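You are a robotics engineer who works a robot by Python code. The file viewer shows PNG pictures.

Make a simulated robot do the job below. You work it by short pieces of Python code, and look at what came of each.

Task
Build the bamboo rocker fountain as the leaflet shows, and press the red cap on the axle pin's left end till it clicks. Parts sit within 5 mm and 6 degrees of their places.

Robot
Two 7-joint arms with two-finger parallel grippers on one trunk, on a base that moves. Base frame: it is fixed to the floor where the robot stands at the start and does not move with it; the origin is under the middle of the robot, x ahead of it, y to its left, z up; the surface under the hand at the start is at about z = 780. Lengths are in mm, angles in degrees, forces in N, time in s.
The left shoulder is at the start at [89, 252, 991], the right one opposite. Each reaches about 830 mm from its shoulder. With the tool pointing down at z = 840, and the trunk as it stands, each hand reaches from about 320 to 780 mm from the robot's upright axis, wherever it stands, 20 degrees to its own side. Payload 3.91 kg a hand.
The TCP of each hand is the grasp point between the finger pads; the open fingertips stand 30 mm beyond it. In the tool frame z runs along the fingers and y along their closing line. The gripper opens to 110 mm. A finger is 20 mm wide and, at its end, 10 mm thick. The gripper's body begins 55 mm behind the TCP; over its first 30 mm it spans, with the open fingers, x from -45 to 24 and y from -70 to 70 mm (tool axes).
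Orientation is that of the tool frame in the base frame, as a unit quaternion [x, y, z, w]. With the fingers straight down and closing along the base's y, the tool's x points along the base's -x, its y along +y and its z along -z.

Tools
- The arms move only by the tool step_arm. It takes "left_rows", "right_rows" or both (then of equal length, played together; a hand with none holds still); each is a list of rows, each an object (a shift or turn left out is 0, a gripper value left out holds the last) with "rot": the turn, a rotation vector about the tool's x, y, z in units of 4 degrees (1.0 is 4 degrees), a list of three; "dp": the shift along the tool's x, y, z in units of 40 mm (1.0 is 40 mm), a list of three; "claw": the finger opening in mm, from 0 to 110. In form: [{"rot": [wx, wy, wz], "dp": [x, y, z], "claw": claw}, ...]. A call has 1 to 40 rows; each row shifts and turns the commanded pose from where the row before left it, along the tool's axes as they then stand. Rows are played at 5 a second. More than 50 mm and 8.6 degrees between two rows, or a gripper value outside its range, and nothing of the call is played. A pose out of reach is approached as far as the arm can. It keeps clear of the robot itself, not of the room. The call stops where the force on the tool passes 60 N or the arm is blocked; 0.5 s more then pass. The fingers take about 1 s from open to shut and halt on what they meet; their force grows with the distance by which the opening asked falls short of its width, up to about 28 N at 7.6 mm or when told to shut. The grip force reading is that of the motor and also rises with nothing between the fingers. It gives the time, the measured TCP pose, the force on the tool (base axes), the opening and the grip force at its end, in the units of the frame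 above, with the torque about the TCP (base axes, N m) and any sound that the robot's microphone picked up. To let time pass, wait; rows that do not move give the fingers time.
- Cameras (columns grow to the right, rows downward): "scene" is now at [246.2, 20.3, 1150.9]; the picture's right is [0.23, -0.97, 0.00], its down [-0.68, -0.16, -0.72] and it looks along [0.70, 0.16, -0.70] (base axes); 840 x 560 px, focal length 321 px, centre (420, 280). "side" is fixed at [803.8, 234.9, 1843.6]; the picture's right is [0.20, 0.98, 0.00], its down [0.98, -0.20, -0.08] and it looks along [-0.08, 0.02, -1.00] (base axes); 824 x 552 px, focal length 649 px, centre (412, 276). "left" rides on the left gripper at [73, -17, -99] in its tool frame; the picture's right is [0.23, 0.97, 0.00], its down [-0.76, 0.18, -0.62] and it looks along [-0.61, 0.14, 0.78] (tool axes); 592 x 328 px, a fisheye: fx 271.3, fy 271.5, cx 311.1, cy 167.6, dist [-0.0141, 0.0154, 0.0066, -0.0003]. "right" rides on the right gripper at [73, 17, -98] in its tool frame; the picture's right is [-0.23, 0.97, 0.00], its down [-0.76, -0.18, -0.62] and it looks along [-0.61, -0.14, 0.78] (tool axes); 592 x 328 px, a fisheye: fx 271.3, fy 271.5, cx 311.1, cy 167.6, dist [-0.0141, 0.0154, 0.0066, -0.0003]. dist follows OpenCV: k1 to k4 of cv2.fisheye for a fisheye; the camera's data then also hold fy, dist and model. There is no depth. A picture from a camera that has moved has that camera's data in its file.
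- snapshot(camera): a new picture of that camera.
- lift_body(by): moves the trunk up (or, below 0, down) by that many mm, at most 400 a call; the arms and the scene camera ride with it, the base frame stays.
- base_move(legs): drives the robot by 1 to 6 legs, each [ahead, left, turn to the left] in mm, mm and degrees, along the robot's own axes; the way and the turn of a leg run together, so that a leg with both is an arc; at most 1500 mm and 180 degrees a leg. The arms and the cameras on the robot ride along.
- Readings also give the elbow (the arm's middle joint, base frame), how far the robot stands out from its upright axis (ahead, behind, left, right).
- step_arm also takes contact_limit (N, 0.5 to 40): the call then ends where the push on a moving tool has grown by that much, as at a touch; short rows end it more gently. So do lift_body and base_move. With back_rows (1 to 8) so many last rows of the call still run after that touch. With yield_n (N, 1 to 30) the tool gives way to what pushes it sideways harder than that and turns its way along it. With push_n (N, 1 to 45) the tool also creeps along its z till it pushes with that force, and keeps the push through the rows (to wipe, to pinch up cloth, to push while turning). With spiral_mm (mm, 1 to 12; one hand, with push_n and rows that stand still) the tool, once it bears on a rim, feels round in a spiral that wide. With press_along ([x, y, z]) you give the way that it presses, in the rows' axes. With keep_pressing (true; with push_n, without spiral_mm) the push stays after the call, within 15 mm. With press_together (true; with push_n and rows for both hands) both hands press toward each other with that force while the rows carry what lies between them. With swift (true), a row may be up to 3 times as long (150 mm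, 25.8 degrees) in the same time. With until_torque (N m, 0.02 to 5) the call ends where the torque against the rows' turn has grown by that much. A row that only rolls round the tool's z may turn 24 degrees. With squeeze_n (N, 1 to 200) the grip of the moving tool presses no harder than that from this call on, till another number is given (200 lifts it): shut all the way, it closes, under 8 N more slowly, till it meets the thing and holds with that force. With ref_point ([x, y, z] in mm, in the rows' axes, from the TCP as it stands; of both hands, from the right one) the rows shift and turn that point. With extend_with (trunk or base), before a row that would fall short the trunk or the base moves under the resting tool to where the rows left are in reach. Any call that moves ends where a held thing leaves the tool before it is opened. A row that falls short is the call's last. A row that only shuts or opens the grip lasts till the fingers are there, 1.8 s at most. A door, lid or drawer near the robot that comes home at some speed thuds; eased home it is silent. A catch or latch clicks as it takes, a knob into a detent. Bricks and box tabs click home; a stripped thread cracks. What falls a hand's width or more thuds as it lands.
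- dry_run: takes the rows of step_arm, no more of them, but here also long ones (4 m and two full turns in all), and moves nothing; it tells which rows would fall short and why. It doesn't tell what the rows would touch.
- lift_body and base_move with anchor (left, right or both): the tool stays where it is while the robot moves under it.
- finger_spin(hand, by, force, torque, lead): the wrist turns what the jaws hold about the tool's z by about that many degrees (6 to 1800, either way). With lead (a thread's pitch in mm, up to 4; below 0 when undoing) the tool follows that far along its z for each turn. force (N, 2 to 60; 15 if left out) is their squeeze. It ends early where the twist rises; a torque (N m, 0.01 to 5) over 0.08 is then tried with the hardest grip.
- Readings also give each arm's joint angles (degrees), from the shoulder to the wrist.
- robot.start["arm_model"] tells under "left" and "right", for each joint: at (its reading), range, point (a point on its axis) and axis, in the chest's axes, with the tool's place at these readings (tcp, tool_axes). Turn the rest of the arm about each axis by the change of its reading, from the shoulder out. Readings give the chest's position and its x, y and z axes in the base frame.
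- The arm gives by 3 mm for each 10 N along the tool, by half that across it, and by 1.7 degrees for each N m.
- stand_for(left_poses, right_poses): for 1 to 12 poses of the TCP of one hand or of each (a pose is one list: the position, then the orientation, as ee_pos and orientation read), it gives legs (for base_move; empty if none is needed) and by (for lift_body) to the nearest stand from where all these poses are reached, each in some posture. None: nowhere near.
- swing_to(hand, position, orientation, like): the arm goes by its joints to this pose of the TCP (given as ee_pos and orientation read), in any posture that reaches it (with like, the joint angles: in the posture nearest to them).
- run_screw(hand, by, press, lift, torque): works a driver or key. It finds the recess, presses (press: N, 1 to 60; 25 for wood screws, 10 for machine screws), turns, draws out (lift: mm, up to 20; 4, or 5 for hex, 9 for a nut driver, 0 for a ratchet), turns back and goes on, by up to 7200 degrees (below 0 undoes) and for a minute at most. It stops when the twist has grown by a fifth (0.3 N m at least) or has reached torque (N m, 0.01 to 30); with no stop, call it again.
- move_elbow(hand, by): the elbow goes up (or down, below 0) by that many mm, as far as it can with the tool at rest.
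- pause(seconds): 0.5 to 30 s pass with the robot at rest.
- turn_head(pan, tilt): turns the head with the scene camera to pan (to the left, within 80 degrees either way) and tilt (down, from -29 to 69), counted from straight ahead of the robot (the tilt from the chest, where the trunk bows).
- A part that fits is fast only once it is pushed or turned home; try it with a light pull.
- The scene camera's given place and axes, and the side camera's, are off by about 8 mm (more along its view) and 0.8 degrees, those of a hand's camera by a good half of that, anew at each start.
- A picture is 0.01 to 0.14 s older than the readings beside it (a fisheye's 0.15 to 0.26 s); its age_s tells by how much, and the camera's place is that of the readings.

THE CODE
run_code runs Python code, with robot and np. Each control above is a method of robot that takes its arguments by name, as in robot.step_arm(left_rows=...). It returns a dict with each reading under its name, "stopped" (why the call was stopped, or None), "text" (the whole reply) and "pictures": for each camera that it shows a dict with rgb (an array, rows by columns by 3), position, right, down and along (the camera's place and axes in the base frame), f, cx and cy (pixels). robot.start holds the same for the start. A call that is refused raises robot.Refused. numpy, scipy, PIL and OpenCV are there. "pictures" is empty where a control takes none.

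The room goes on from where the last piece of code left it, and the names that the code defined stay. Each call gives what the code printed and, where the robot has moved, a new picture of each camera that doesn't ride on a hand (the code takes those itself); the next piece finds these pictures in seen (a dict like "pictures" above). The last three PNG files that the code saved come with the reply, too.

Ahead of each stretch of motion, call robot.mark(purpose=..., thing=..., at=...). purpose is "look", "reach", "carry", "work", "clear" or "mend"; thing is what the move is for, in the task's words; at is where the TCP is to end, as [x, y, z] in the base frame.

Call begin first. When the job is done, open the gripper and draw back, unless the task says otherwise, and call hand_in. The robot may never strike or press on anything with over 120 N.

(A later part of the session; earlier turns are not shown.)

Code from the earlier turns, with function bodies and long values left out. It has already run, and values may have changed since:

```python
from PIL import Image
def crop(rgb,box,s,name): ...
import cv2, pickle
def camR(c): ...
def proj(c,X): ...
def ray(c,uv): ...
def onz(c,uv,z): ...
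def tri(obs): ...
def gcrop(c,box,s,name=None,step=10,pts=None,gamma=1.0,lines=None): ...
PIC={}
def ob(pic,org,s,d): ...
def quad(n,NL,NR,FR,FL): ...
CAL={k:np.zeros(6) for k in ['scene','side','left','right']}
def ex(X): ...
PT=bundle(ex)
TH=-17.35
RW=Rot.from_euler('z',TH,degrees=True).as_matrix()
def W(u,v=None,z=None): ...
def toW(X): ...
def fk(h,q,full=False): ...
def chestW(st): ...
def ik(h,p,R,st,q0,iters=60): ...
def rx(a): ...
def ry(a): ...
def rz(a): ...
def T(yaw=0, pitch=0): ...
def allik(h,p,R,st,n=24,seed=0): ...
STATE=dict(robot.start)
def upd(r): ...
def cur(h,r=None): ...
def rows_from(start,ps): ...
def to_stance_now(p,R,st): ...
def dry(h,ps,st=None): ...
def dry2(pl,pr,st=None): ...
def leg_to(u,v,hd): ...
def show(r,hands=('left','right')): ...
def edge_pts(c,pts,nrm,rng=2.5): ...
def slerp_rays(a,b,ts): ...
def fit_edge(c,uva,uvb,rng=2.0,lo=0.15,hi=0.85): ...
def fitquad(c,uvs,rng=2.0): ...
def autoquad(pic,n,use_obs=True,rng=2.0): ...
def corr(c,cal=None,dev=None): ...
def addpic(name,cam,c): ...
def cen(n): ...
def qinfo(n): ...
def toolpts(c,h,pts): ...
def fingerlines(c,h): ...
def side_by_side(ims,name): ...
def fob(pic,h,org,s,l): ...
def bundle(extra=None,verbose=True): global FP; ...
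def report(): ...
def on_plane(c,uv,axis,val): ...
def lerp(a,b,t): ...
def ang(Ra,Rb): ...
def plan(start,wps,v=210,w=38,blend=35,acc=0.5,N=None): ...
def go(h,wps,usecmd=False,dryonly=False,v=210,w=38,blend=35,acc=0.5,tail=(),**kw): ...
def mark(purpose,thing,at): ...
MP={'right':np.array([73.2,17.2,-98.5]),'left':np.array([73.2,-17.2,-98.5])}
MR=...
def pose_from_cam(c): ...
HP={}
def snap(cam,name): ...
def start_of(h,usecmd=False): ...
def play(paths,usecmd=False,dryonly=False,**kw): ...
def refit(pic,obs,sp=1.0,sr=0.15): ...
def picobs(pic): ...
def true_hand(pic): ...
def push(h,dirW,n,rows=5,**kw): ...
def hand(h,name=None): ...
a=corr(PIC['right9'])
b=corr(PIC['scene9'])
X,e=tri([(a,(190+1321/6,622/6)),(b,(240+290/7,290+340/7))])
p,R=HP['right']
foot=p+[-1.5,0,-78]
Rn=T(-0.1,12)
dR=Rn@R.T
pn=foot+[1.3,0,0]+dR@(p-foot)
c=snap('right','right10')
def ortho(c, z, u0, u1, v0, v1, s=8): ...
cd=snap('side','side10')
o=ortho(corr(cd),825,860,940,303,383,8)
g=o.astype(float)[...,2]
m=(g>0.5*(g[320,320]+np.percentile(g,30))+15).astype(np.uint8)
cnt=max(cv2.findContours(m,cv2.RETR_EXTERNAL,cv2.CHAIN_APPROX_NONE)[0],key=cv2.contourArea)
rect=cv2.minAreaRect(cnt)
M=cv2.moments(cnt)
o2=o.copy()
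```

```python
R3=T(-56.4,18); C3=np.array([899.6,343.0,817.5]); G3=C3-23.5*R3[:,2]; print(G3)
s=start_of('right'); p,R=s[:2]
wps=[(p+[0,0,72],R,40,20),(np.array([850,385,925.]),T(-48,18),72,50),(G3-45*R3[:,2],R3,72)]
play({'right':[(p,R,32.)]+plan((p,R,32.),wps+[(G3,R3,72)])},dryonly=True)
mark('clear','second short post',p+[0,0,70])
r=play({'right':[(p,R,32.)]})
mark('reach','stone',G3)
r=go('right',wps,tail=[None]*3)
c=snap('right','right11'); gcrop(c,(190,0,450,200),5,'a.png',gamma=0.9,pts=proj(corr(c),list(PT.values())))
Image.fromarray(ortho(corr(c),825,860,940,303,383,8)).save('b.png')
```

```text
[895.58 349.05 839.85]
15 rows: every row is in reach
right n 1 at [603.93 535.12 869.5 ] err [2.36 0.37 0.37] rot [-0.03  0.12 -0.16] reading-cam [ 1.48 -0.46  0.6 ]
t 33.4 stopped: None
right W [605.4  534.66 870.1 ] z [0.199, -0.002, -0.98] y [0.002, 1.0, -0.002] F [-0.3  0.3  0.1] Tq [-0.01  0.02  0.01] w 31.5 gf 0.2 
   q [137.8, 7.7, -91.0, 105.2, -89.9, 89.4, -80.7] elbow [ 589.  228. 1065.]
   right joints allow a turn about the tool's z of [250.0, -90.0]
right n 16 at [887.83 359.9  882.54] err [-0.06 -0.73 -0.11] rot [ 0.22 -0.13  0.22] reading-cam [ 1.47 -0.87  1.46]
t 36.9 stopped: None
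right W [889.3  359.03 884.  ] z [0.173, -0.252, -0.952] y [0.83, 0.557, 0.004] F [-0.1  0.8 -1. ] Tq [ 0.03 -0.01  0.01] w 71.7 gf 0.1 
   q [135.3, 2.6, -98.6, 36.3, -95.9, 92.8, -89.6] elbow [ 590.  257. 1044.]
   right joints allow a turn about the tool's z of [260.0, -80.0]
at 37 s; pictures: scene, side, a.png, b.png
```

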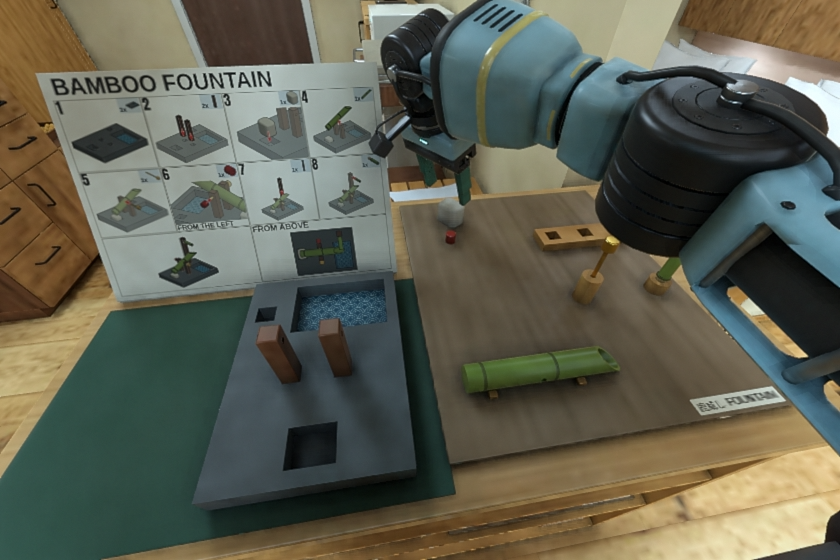

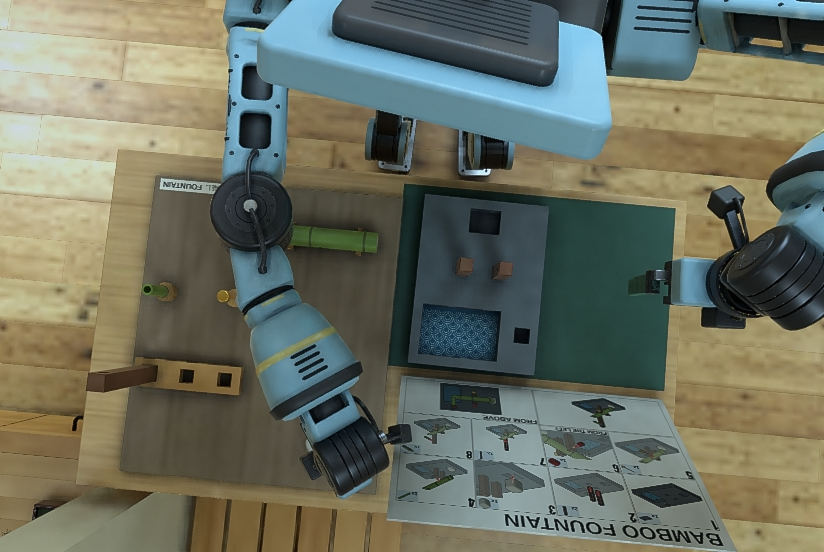

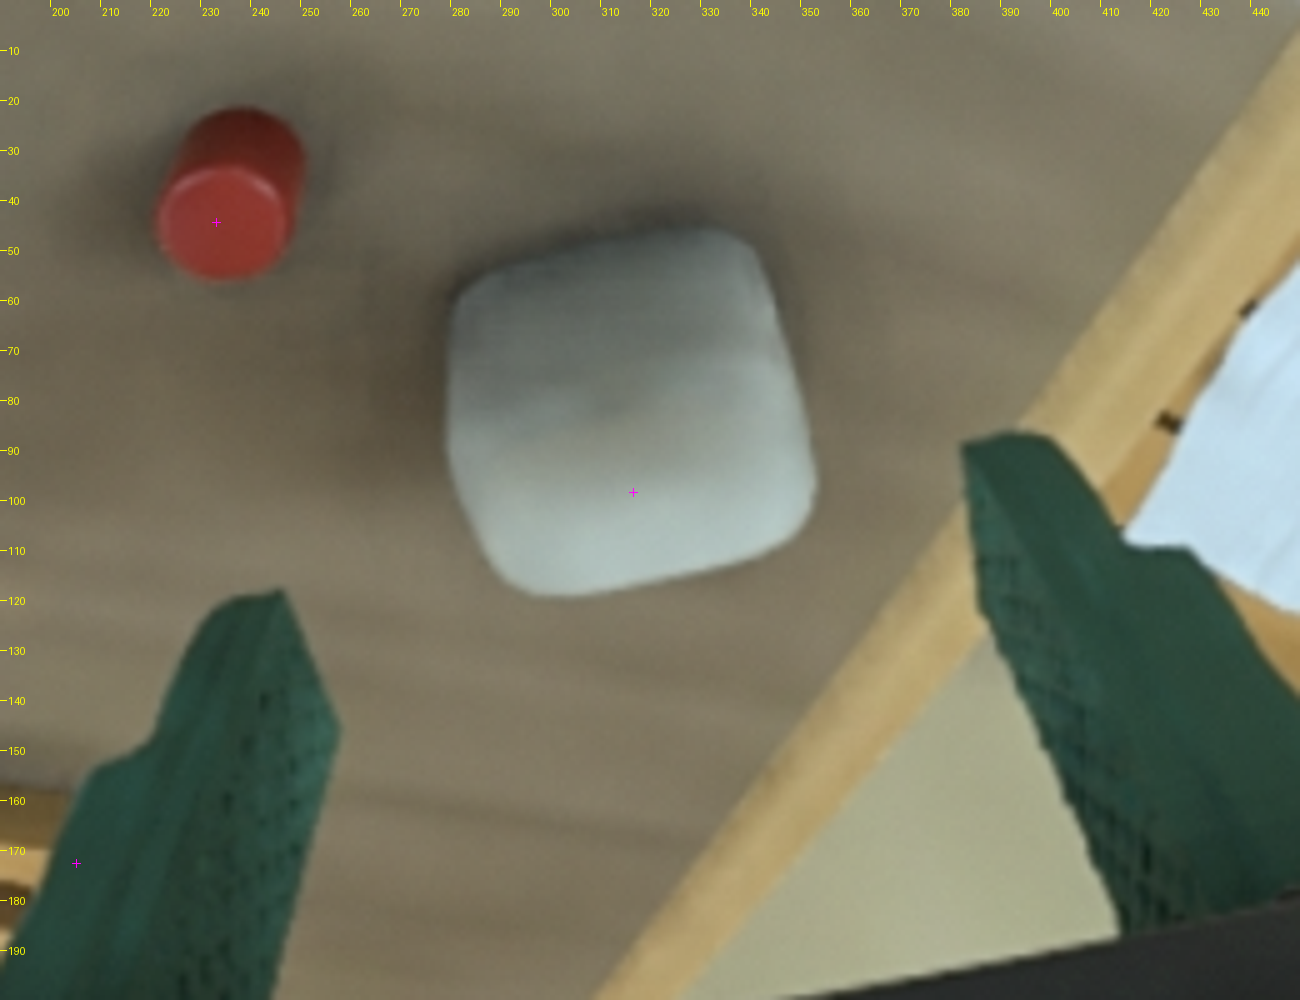

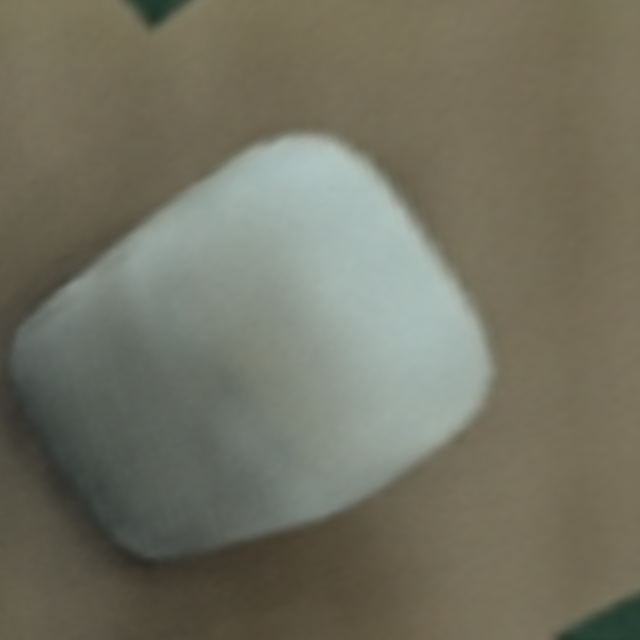

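```python
cs=snap('scene','scene11'); cd=snap('side','side11'); cR=corr(PIC['right11']); print('cam',toW(cR['position']))
def cambox(c,h,hw=15,back=30):
    p,R=c[h+'_pose']; Rc=R@MR[h]; o=p+R@MP[h]+Rc@CAL[h][:3]; L=[]
    V=lambda a,b,d: RW@(o+Rc@np.array([a*hw,b*hw,-d*back]))
    for d in (0,1): L.append([V(-1,-1,d),V(1,-1,d),V(1,1,d),V(-1,1,d),V(-1,-1,d)])
    for a in (-1,1):
        for b in (-1,1): L.append([V(a,b,0),V(a,b,1)])
    return [proj(corr(c),l) for l in L]
leaf=[W(781.5,456,783),W(930,459,1043)]
i1=gcrop(cs,(340,50,480,280),5,gamma=0.7,lines=cambox(cs,'right')+[proj(corr(cs),leaf)]); i2=gcrop(cd,(330,370,450,530),7,gamma=0.7,lines=cambox(cd,'right')+[proj(corr(cd),leaf)])
side_by_side([i1,i2],'a.png')
gcrop(PIC['scene9'],(180,280,320,430),6,'b.png',gamma=0.7,lines=cambox(PIC['scene9'],'right'))
```

```text
cam [846.64 445.06 954.61]
at 37 s; pictures: a.png, b.png
```

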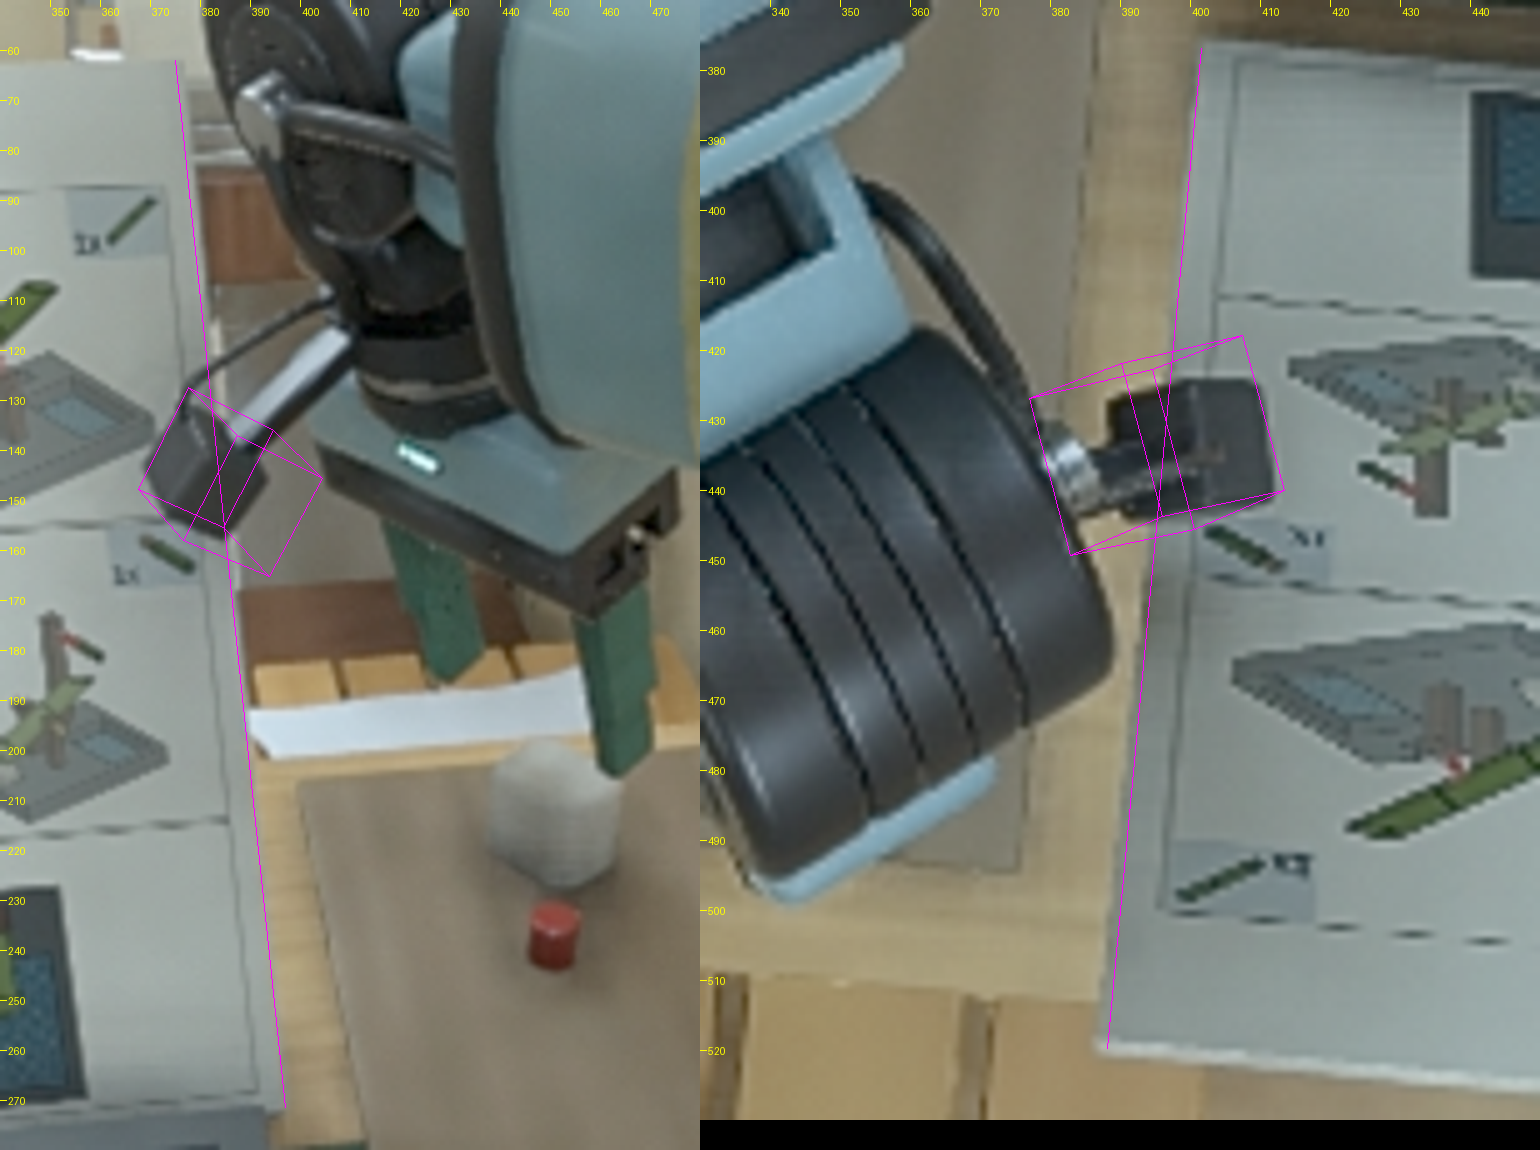

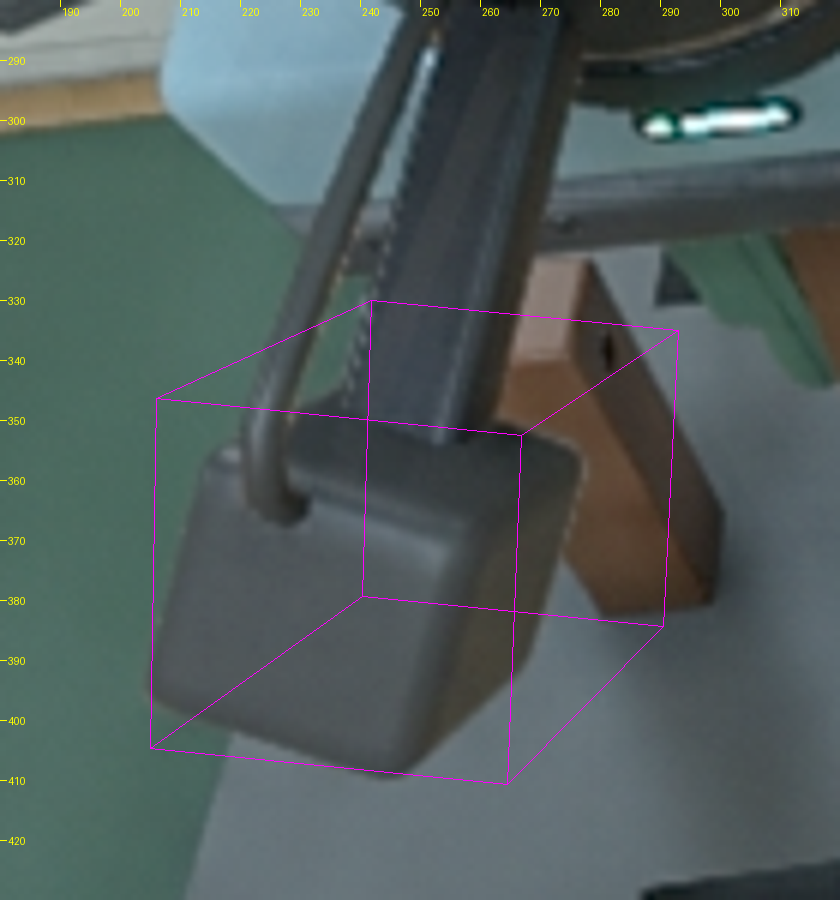

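```python
LA=np.array([780.5,454,783.]); LB=np.array([929,456.5,1044.]); LE=np.array([-7.8,420,0.])
def leafdist(P):
    e1=(LB-LA); l1=np.linalg.norm(e1); e1=e1/l1; e2=LE-e1*(LE@e1); l2=np.linalg.norm(e2); e2/=l2
    d=P-LA; a=np.clip(d@e1,0,l1); b=np.clip(d@e2,0,l2); return np.linalg.norm(d-a[:,None]*e1-b[:,None]*e2,axis=1).min()
def campts(h,p,R):
    Rc=R@MR[h]; o=p+R@MP[h]+Rc@CAL[h][:3]; g=np.linspace(-1,1,7)
    return np.array([o+Rc@np.array([a*15,b*15,-(d+1)*15]) for a in g for b in g for d in g])
def bodypts(p,R):
    return np.array([p+R@np.array([x,y,z]) for x in np.linspace(-45,24,6) for y in np.linspace(-70,70,9) for z in (-55,-85,-110)])
print('now',leafdist(campts('right',*HP['right'])))
x,y,hd=STATE['robot x, y, heading']; STN=(*toW([x,y,0])[:2],hd-TH)
for a in (18,12,8,5,2):
    R=T(-56.4,a); G=C3-23.5*R[:,2]
    q,e,el,mg=ik('right',G,R,STN,STATE['right_joint angles'])
    print(a,[round(leafdist(campts('right',G+[0,0,k],R)),1) for k in (0,15,30,45)],round(leafdist(bodypts(G,R))),q.round(),round(e),round(mg))
    go('right',[(G+[0,0,25],R,72),(G,R,72),(G+[0,0,40],R,72)],dryonly=True)
```

```text
now 11.533776808311371
18 [np.float64(0.0), np.float64(0.4), np.float64(3.6), np.float64(9.0)] 45 [132.   5. -98.  40. -99.  90. -88.] 0 25
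4 rows: every row is in reach
12 [np.float64(0.7), np.float64(3.0), np.float64(8.7), np.float64(14.5)] 56 [131.   5. -96.  34. -95.  91. -93.] 0 24
4 rows: every row is in reach
8 [np.float64(1.4), np.float64(7.1), np.float64(12.7), np.float64(18.4)] 63 [131.   4. -94.  29. -92.  91. -97.] 0 24
5 rows: every row is in reach
5 [np.float64(6.1), np.float64(10.4), np.float64(16.0), np.float64(21.5)] 69 [ 130.    2.  -93.   24.  -91.   92. -100.] 0 22
6 rows: right hand would fall short: row 4, 6 (row 4: the arm is stretched; short by 5.0 mm and 1.0 degrees; the last pose is in reach with the trunk moved by -100.0 mm; with extend_with the robot looks for a place from which the rows are in reach)
2 [np.float64(11.7), np.float64(14.1), np.float64(19.3), np.float64(24.7)] 75 [ 130.   -3.  -91.   11.  -90.   93. -108.] 0 9
6 rows: right hand would fall short: row 4 (row 4: the arm is stretched; short by 14.0 mm and 4.0 degrees; no clear posture reaches the last pose from here; it does with the base 100.0 mm ahead and 0.0 to the left; it does with the tool turned by [8.0, -29.0, 1.0] degrees about the base axes; with extend_with the robot looks for a place from which the rows are in reach)
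at 37 s; pictures: scene, side
```

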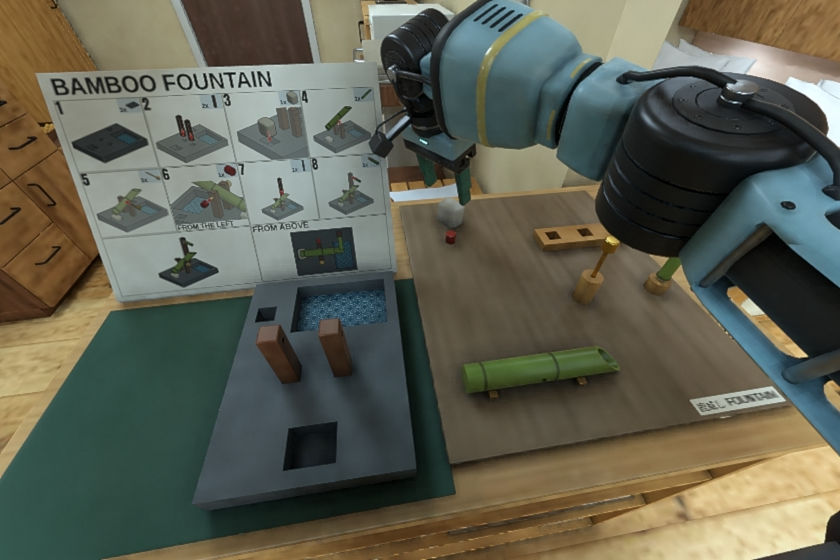

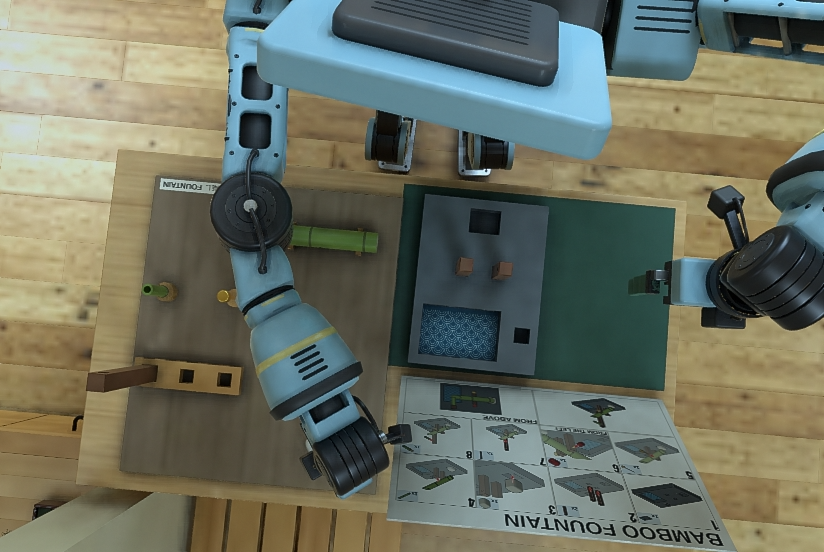

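```python
c9=corr(PIC['scene9']); p9,R9=PIC['scene9']['right_pose']
def in_tool_plane(c,uv,pose,axis,val):
    p,R=pose; o=R.T@(toW(c['position'])-p); d=R.T@toW(ray(c,uv)); return o+d*(val-o[axis])/d[axis]
print('rail end',in_tool_plane(c9,(240+996/7,290+140/7),(p9,R9),0,24),in_tool_plane(c9,(240+996/7,290+60/7),(p9,R9),0,24))
R3=T(-146.4,-18); G3=C3-23.5*R3[:,2]; print(G3)
wps=[(np.array([882,328,884.]),T(-78,0),66,40),(G3-38*R3[:,2],R3,62)]
ps=plan(start_of('right'),wps+[(G3,R3,62)])
print([round(leafdist(campts('right',p,R))) for p,R,_ in ps],[round(leafdist(bodypts(p,R))) for p,R,_ in ps])
R3p=T(-90,-18); PK=np.array([521.2,563.6,0]); G3p=np.array([521.2,563.6,822.5])-23.5*R3p[:,2]; print(G3p)
go('right',wps+[(G3,R3,62),(G3+[0,0,45],R3,62),(np.array([530,440,890.]),T(-100,-18),62),(G3p+[0,0,35],R3p,62),(G3p,R3p,62)],dryonly=True,v=240,w=42)
```

```text
rail end [ 24.   -54.85 -57.07] [ 24.   -56.03 -75.44]
[893.55 338.98 839.85]
[11, 9, 11, 12, 18, 28, 35, 40, 46, 53, 62, 72, 82, 93, 99, 100] [24, 34, 51, 69, 86, 99, 103, 102, 97, 90, 83, 76, 69, 61, 56, 56]
[521.2  556.34 844.85]
26 rows: every row is in reach
at 37 s; pictures: scene, side
```

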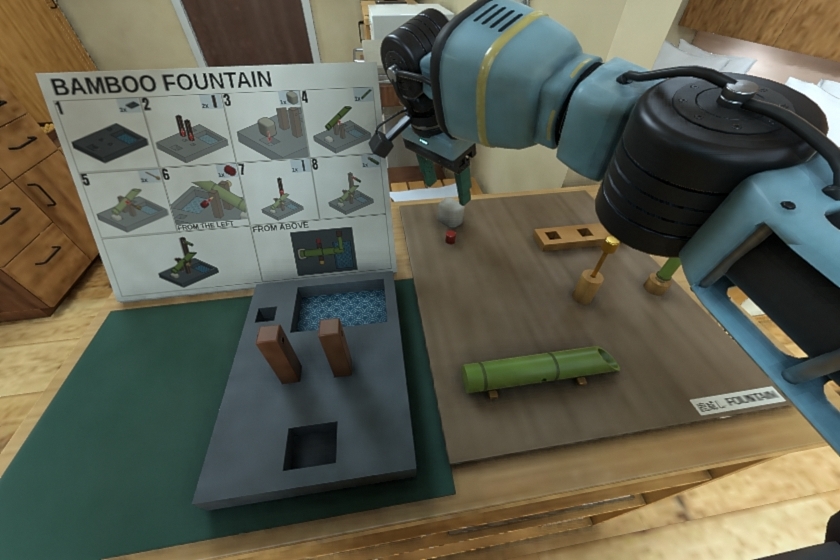

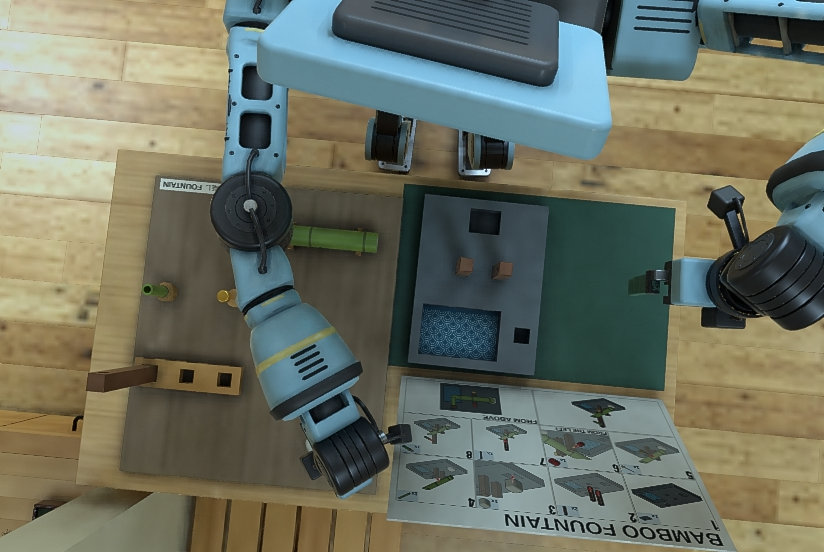

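```python
wps=[(np.array([872,318,884.]),T(-76,2),66,40),(G3-36*R3[:,2],R3,62,12),(G3,R3,62)]
ps=plan(start_of('right'),wps); print([round(leafdist(campts('right',p,R))) for p,R,_ in ps],[round((p+30*R[:,2])[2]) for p,R,_ in ps])
rr=go('right',wps,dryonly=True)
assert 'every row' in rr['text']
mark('reach','stone',G3)
r=go('right',wps,v=150,tail=[None,None])
c=snap('right','right12'); gcrop(c,(190,0,450,200),5,'a.png',gamma=0.9,pts=proj(corr(c),list(PT.values())))
```

```text
[11, 13, 17, 20, 27, 37, 43, 46, 51, 58, 66, 76, 86, 96, 99, 100] [854, 854, 854, 853, 853, 852, 851, 851, 850, 849, 848, 847, 846, 841, 819, 811]
16 rows: every row is in reach
right n 19 at [893.82 338.9  841.75] err [ 0.27 -0.09  1.9 ] rot [-0.29 -0.27 -0.27] reading-cam [ 0.23 -1.11  0.65]
t 40.8 stopped: None
right W [894.05 337.78 842.4 ] z [0.263, 0.164, -0.951] y [0.55, -0.835, 0.008] F [ 0.5 -0.4 -0.4] Tq [0.02 0.01 0.02] w 62.8 gf 0.0 
   q [127.9, 21.7, -88.3, 56.9, -91.4, 75.0, 3.8] elbow [ 583.  146. 1008.]
   right joints allow a turn about the tool's z of [170.0, -170.0]
at 41 s; pictures: scene, side, a.png
```

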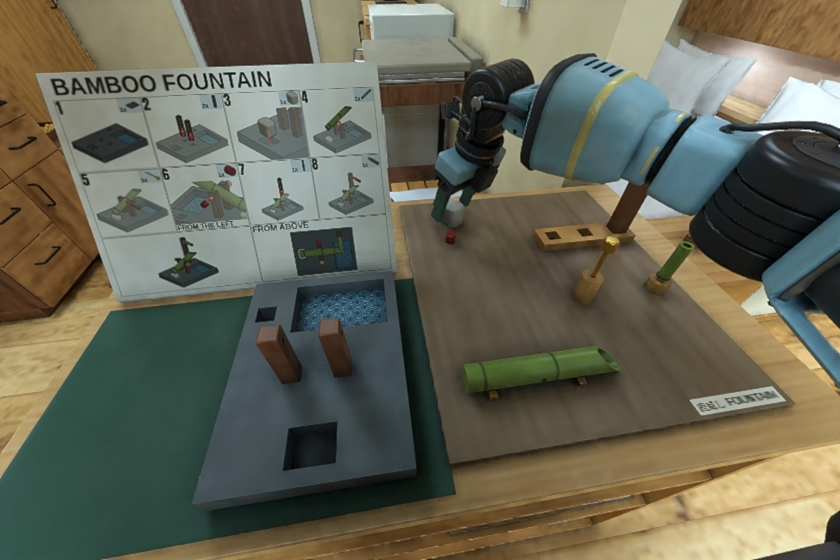

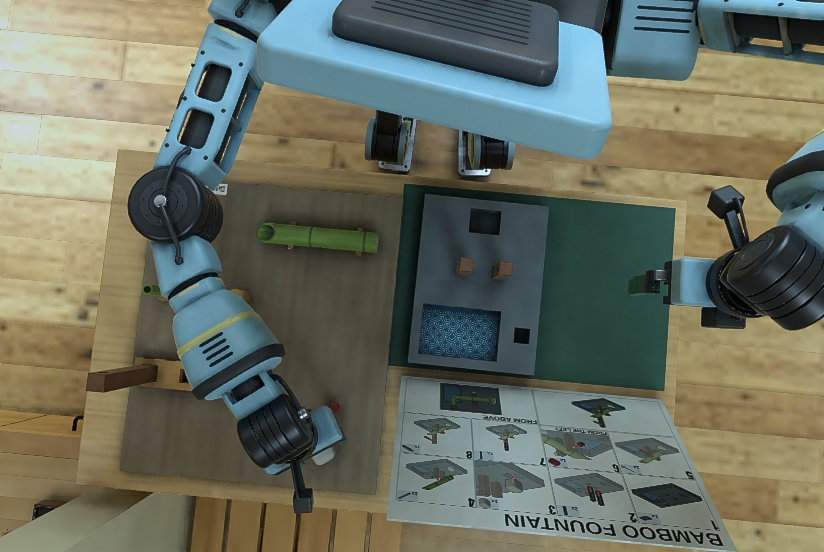

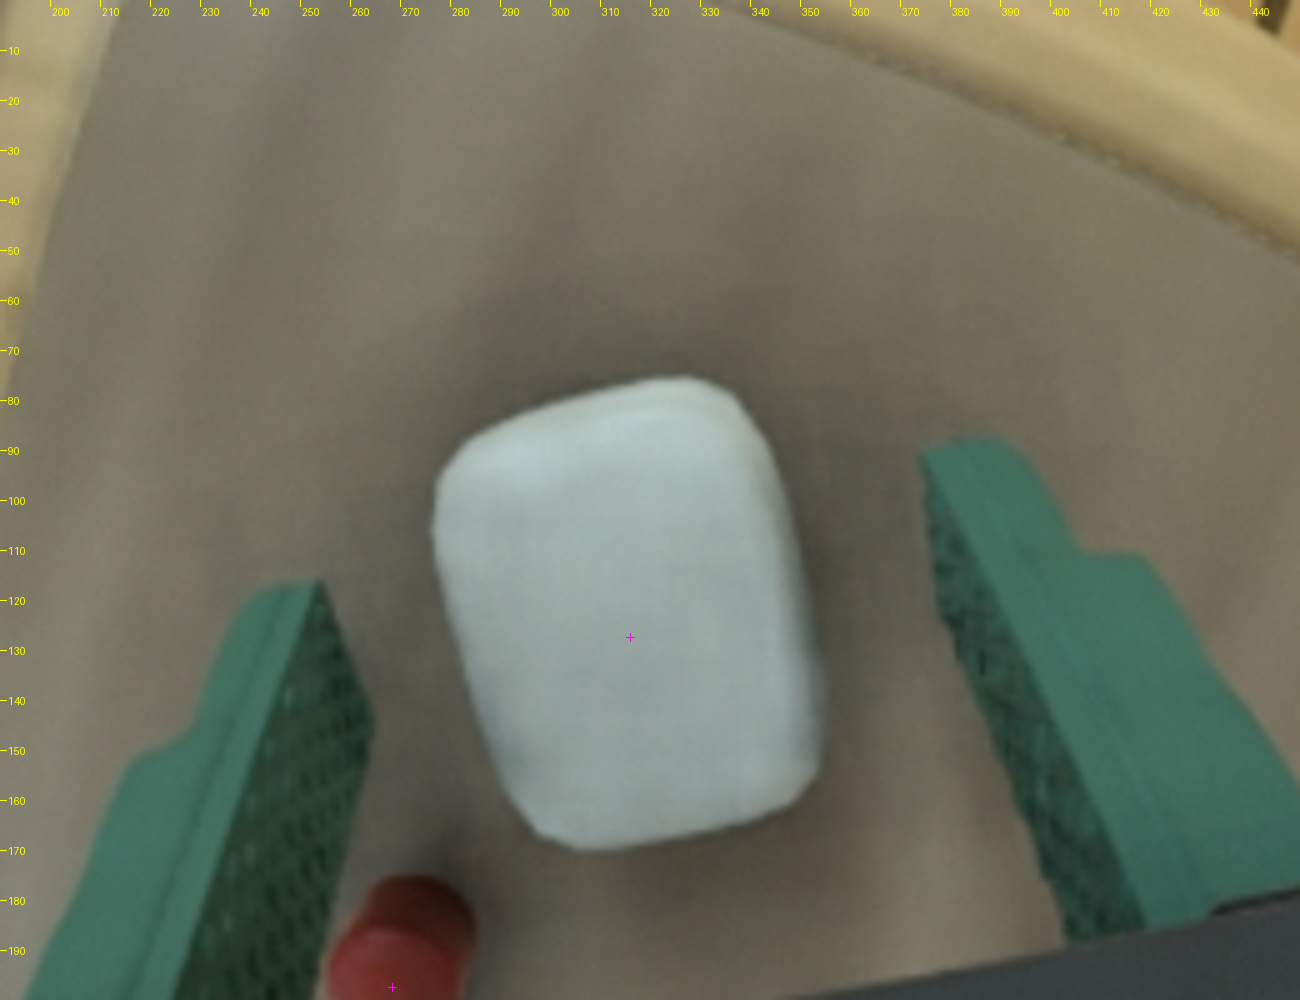

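```python
p,R=start_of('right')[:2]
r=play({'right':[(p+[0,0,-2.3],R,48.),(p+[0,0,-2.3],R,0.),(p+[0,0,-2.3],R,0.)]})
c=snap('right','right13'); gcrop(c,(190,0,450,200),5,'a.png',gamma=0.9,pts=proj(corr(c),list(PT.values())))
```

```text
right n 3 at [895.21 339.44 839.2 ] err [ 1.39  0.54 -0.25] rot [-0.06 -0.02  0.05] reading-cam [-0.   -0.67  0.  ]
t 41.7 stopped: None
right W [895.21 338.77 839.2 ] z [0.263, 0.164, -0.951] y [0.55, -0.835, 0.008] F [0.1 0.1 1.7] Tq [0.01 0.04 0.03] w 34.1 gf 27.6 
   q [127.9, 21.5, -89.7, 56.6, -90.6, 74.0, 3.7] elbow [ 580.  145. 1010.]
   right joints allow a turn about the tool's z of [170.0, -170.0]
at 42 s; pictures: scene, side, a.png
```

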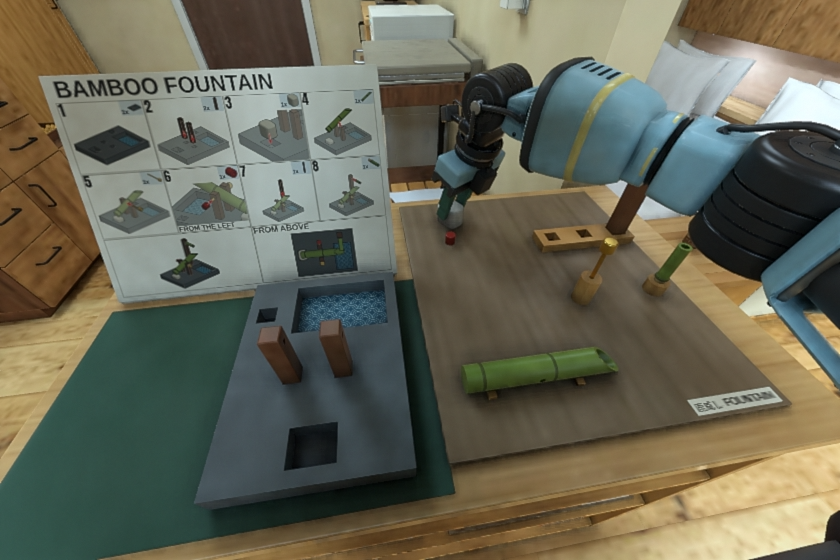

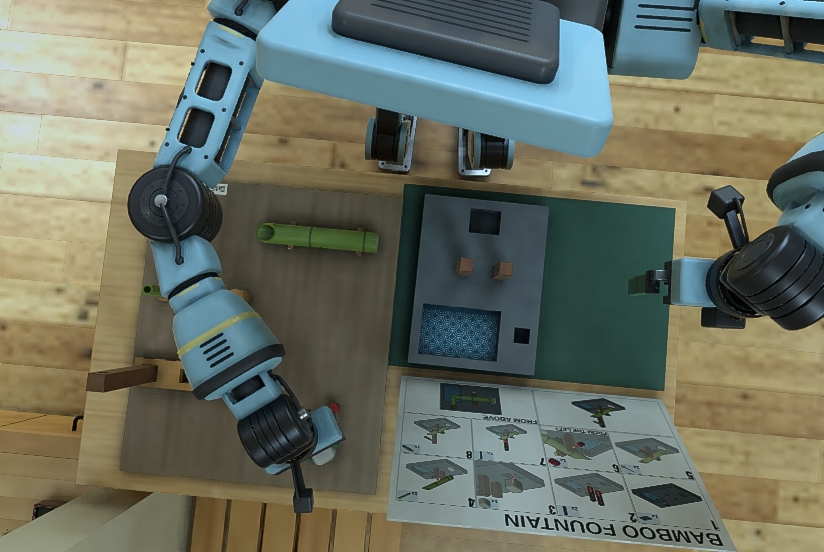

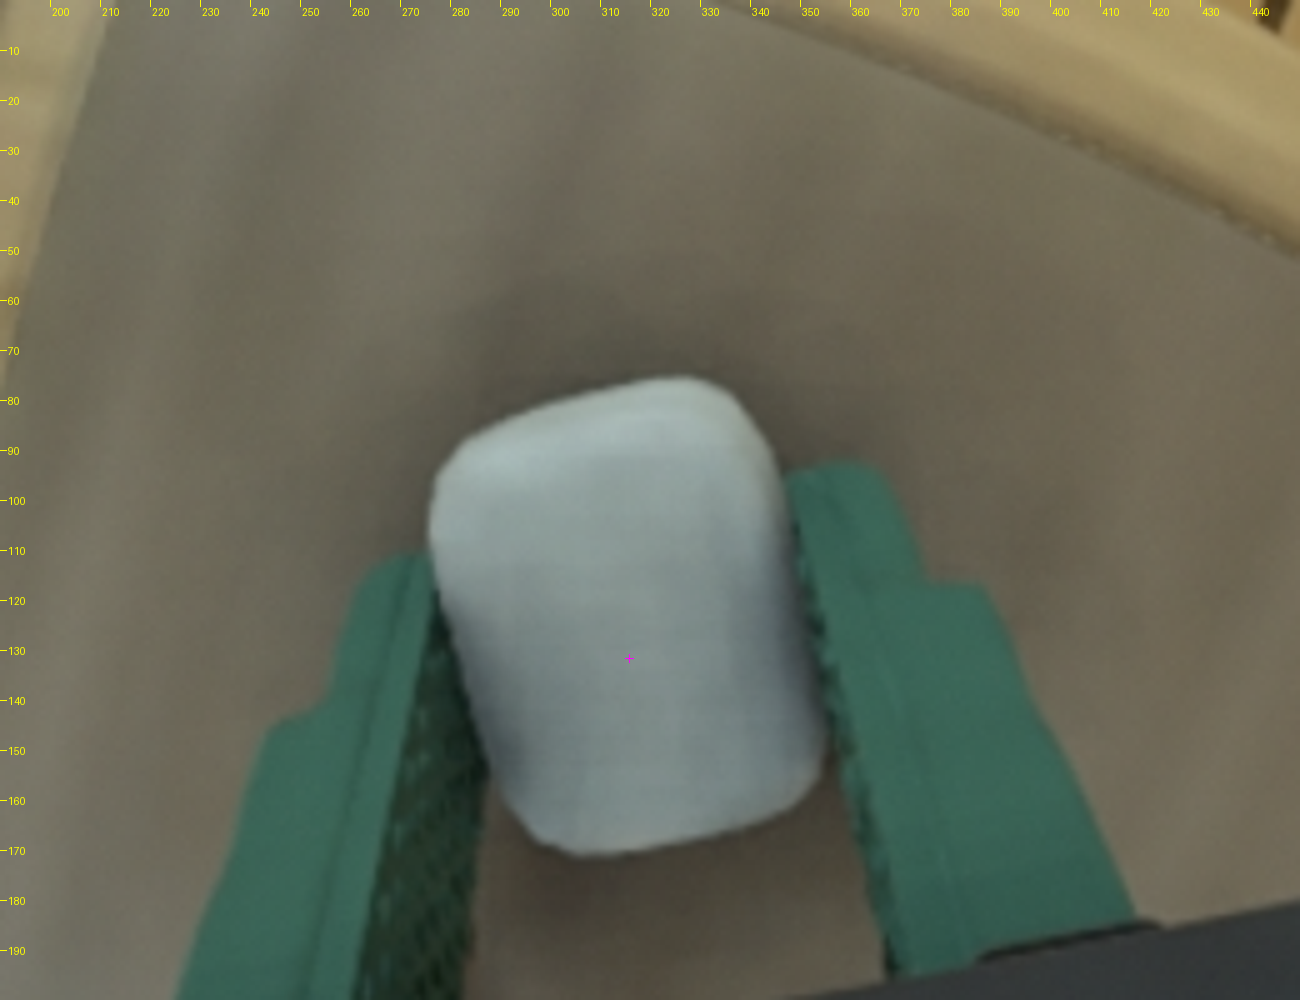

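```python
p0,Rg=start_of('right')[:2]
off=Rg.T@(np.array([899.6,343.0,805.5])-(p0-[0.7,0.3,0])); print('stone centre in tool',off)
R3p=T(-90.1,-18); G3p=np.array([521.2,563.6,810.0])-R3p@np.array([off[0],0,off[2]]); print(G3p)
wps=[(p0+[0,0,45],Rg,0,15),(np.array([545,470,885.]),T(-95,-18),0,50),(G3p+[0,0,28],R3p,0)]
mark('carry','stone',G3p)
r=go('right',wps,tail=[None]*3)
c=snap('right','right14'); cs=snap('scene','scene14')
gcrop(c,(190,0,450,220),5,'a.png',gamma=0.7,pts=proj(corr(c),list(PT.values())))
gcrop(cs,(230,340,400,500),7,'b.png',gamma=0.7,pts=proj(corr(cs),list(PT.values())))
```

```text
stone centre in tool [-4.38 -0.69 34.01]
[521.19 557.25 843.7 ]
right n 18 at [520.43 556.82 872.6 ] err [-0.76 -0.43  0.9 ] rot [-0.   -0.01  0.24] reading-cam [ 1.16 -2.04  0.9 ]
t 45.4 stopped: None
right W [521.59 554.78 873.5 ] z [-0.002, 0.308, -0.951] y [1.0, 0.003, -0.001] F [-0.7 -0.4 -2.2] Tq [ 0.   -0.01  0.02] w 34.1 gf 28.0 
   q [134.3, 12.9, -85.4, 118.9, -85.7, 74.6, 18.8] elbow [ 588.  196. 1041.]
   right joints allow a turn about the tool's z of [150.0, -190.0]
at 45 s; pictures: scene, side, a.png, b.png
```

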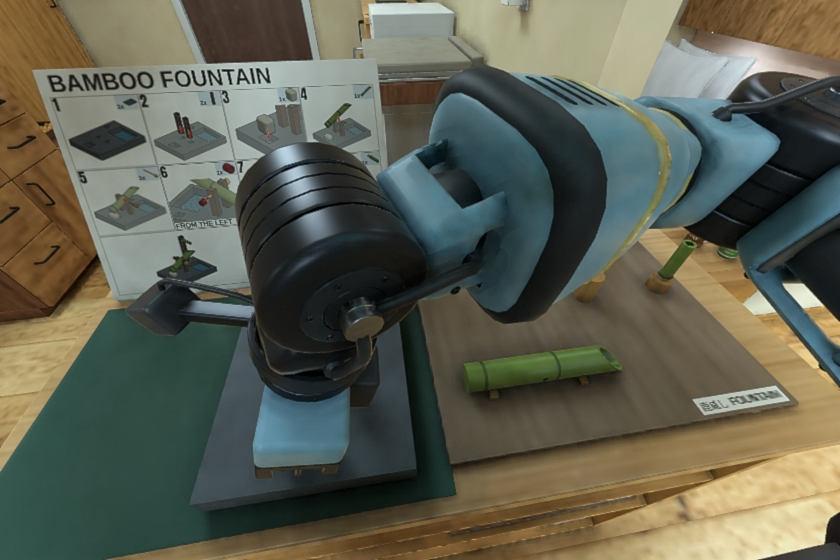

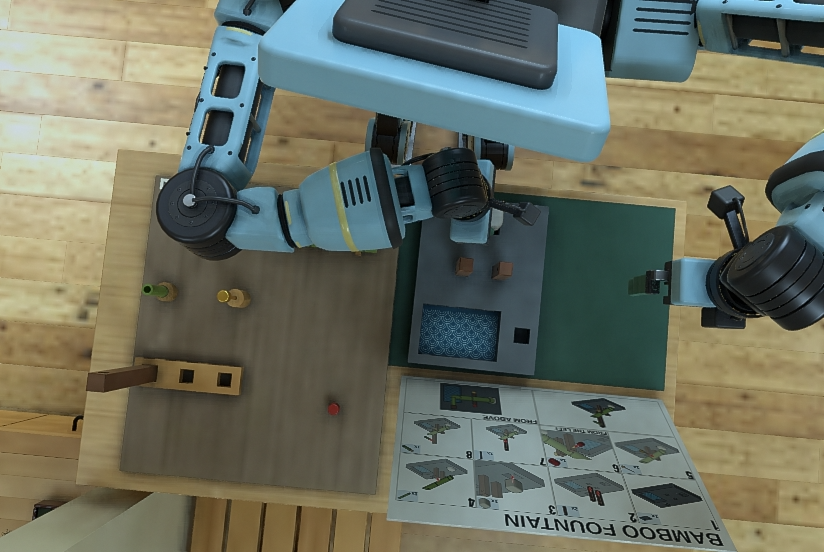

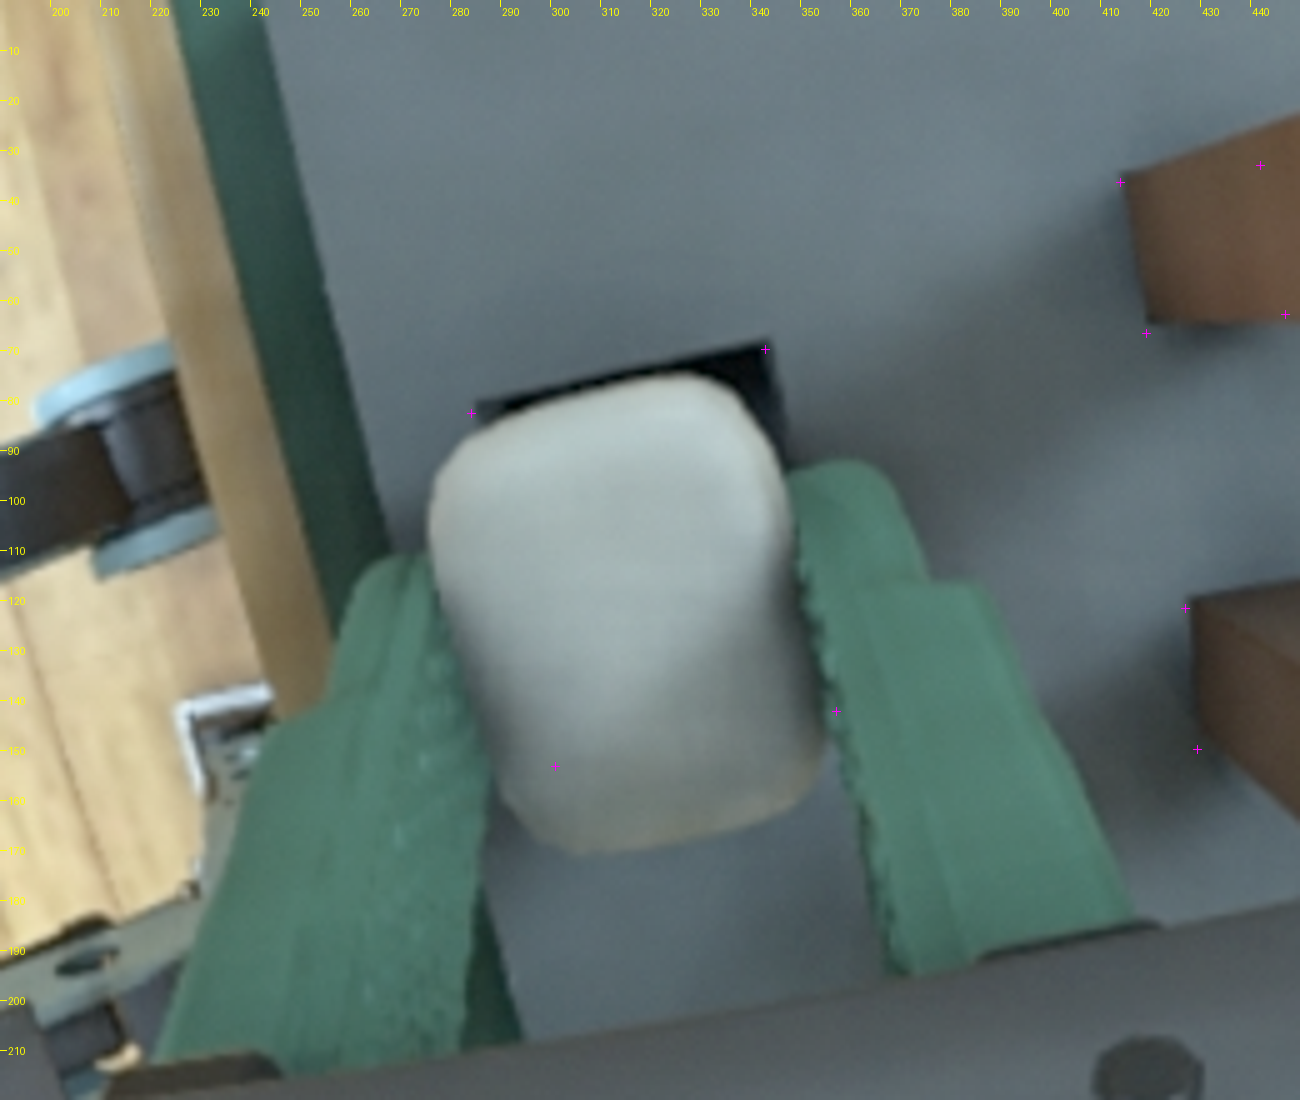

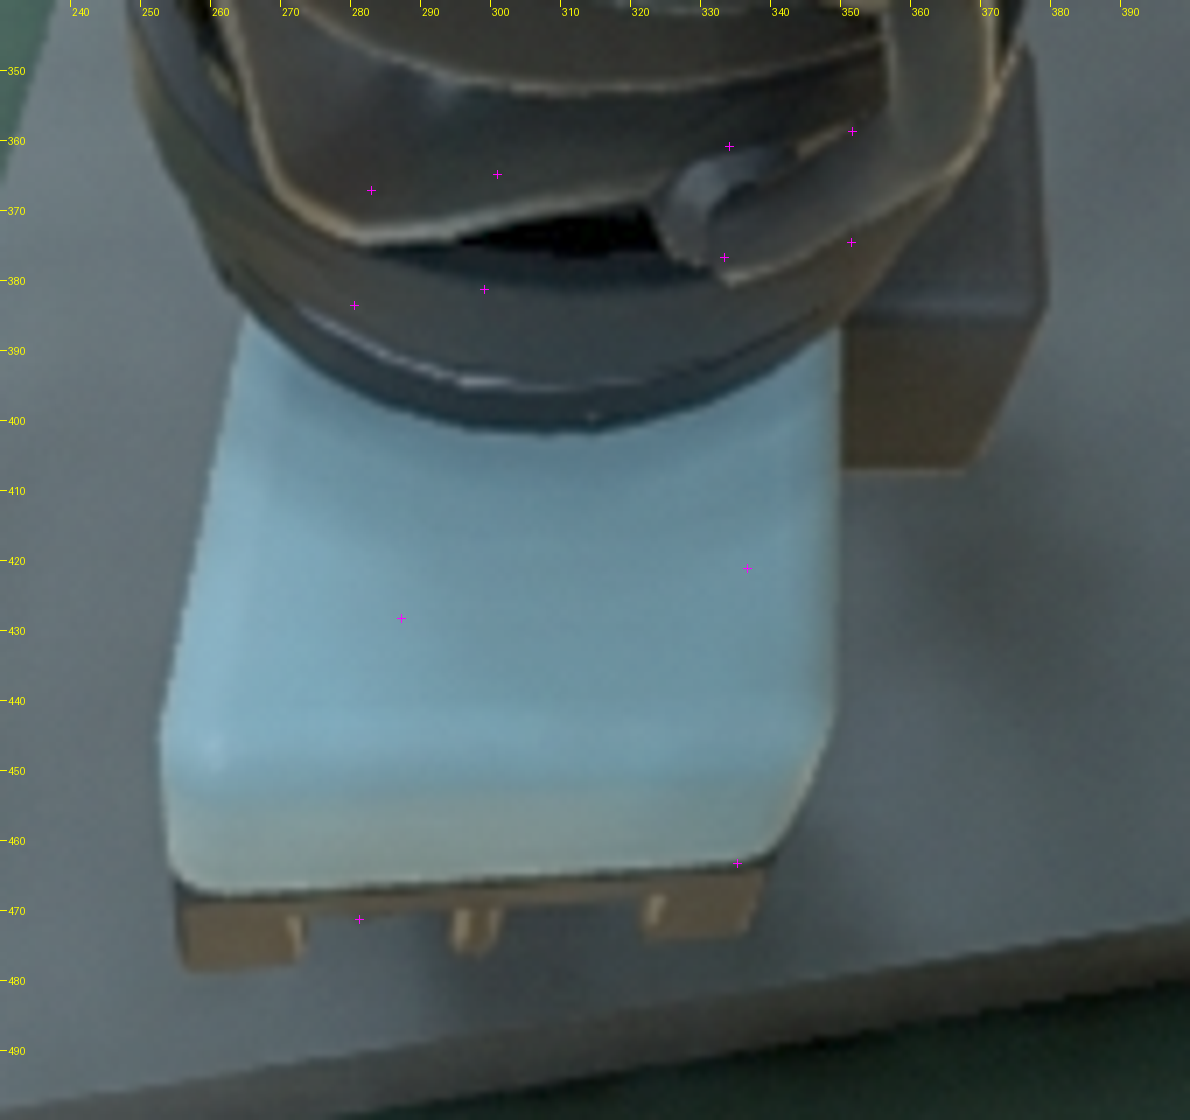

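```python
ob('right14',(190,0),5,{'pkNL':(476,402),'pkFL':(771,336),'slNL':(1120,172),'slNR':(1147,322),'srNL':(1189,597)})
refit('right14',picobs('right14'),0.7,0.12); pt,Rt=true_hand('right14')
sc=pt+Rt@np.array([off[0],0,off[2]]); print('stone centre',sc)
# silhouette check of the stone's two ends at its mid height
a=corr(PIC['right14']); print(on_plane(a,(308.5,77.5),2,sc[2]),on_plane(a,(322,168.5),2,sc[2]+17))
d=np.array([521.2,563.6,0])-sc; d[2]=0; print(d)
p,R=HP['right']
r=go('right',[(p+d+[0,0,-5],R3p,0,2),(p+d+[0,0,-33],R3p,0)],v=24,acc=0.2,contact_limit=7)
c=snap('right','right15'); gcrop(c,(190,0,450,220),5,'a.png',gamma=0.7,pts=proj(corr(c),list(PT.values())))
```

```text
right14 dev W [-0.68 -1.24  0.84] rot [-0.06 -0.04  0.04] rms px 0.2325264026760826
stone centre [519.63 561.8  839.78]
[519.86 586.85 839.78] [517.85 540.84 856.78]
[1.57 1.8  0.  ]
right n 8 at [521.18 558.32 857.64] err [-0.82 -0.3  18.05] rot [-0.1   0.08 -0.38] reading-cam [ 1.4  -1.02 -0.24]
t 47.1 stopped: stopped in row 6 (right hand): the force on the tool changed by as much as was asked; the commanded pose now lies on the row's line, as far along as the tool got
right W [522.59 557.3  857.4 ] z [-0.001, 0.308, -0.951] y [1.0, -0.007, -0.003] F [-0.1 -1.5 -0.9] Tq [-0.04  0.01 -0.01] w 34.1 gf 28.2 
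   q [132.7, 12.7, -87.0, 118.9, -88.2, 73.8, 19.6] elbow [ 590.  200. 1029.]
   right joints allow a turn about the tool's z of [150.0, -190.0]
   stopped in row 6 (right hand) the force on the tool changed by as much as was asked; the commanded pose now lies on the row's line, as far along as the tool got
at 47 s; pictures: scene, side, a.png
```

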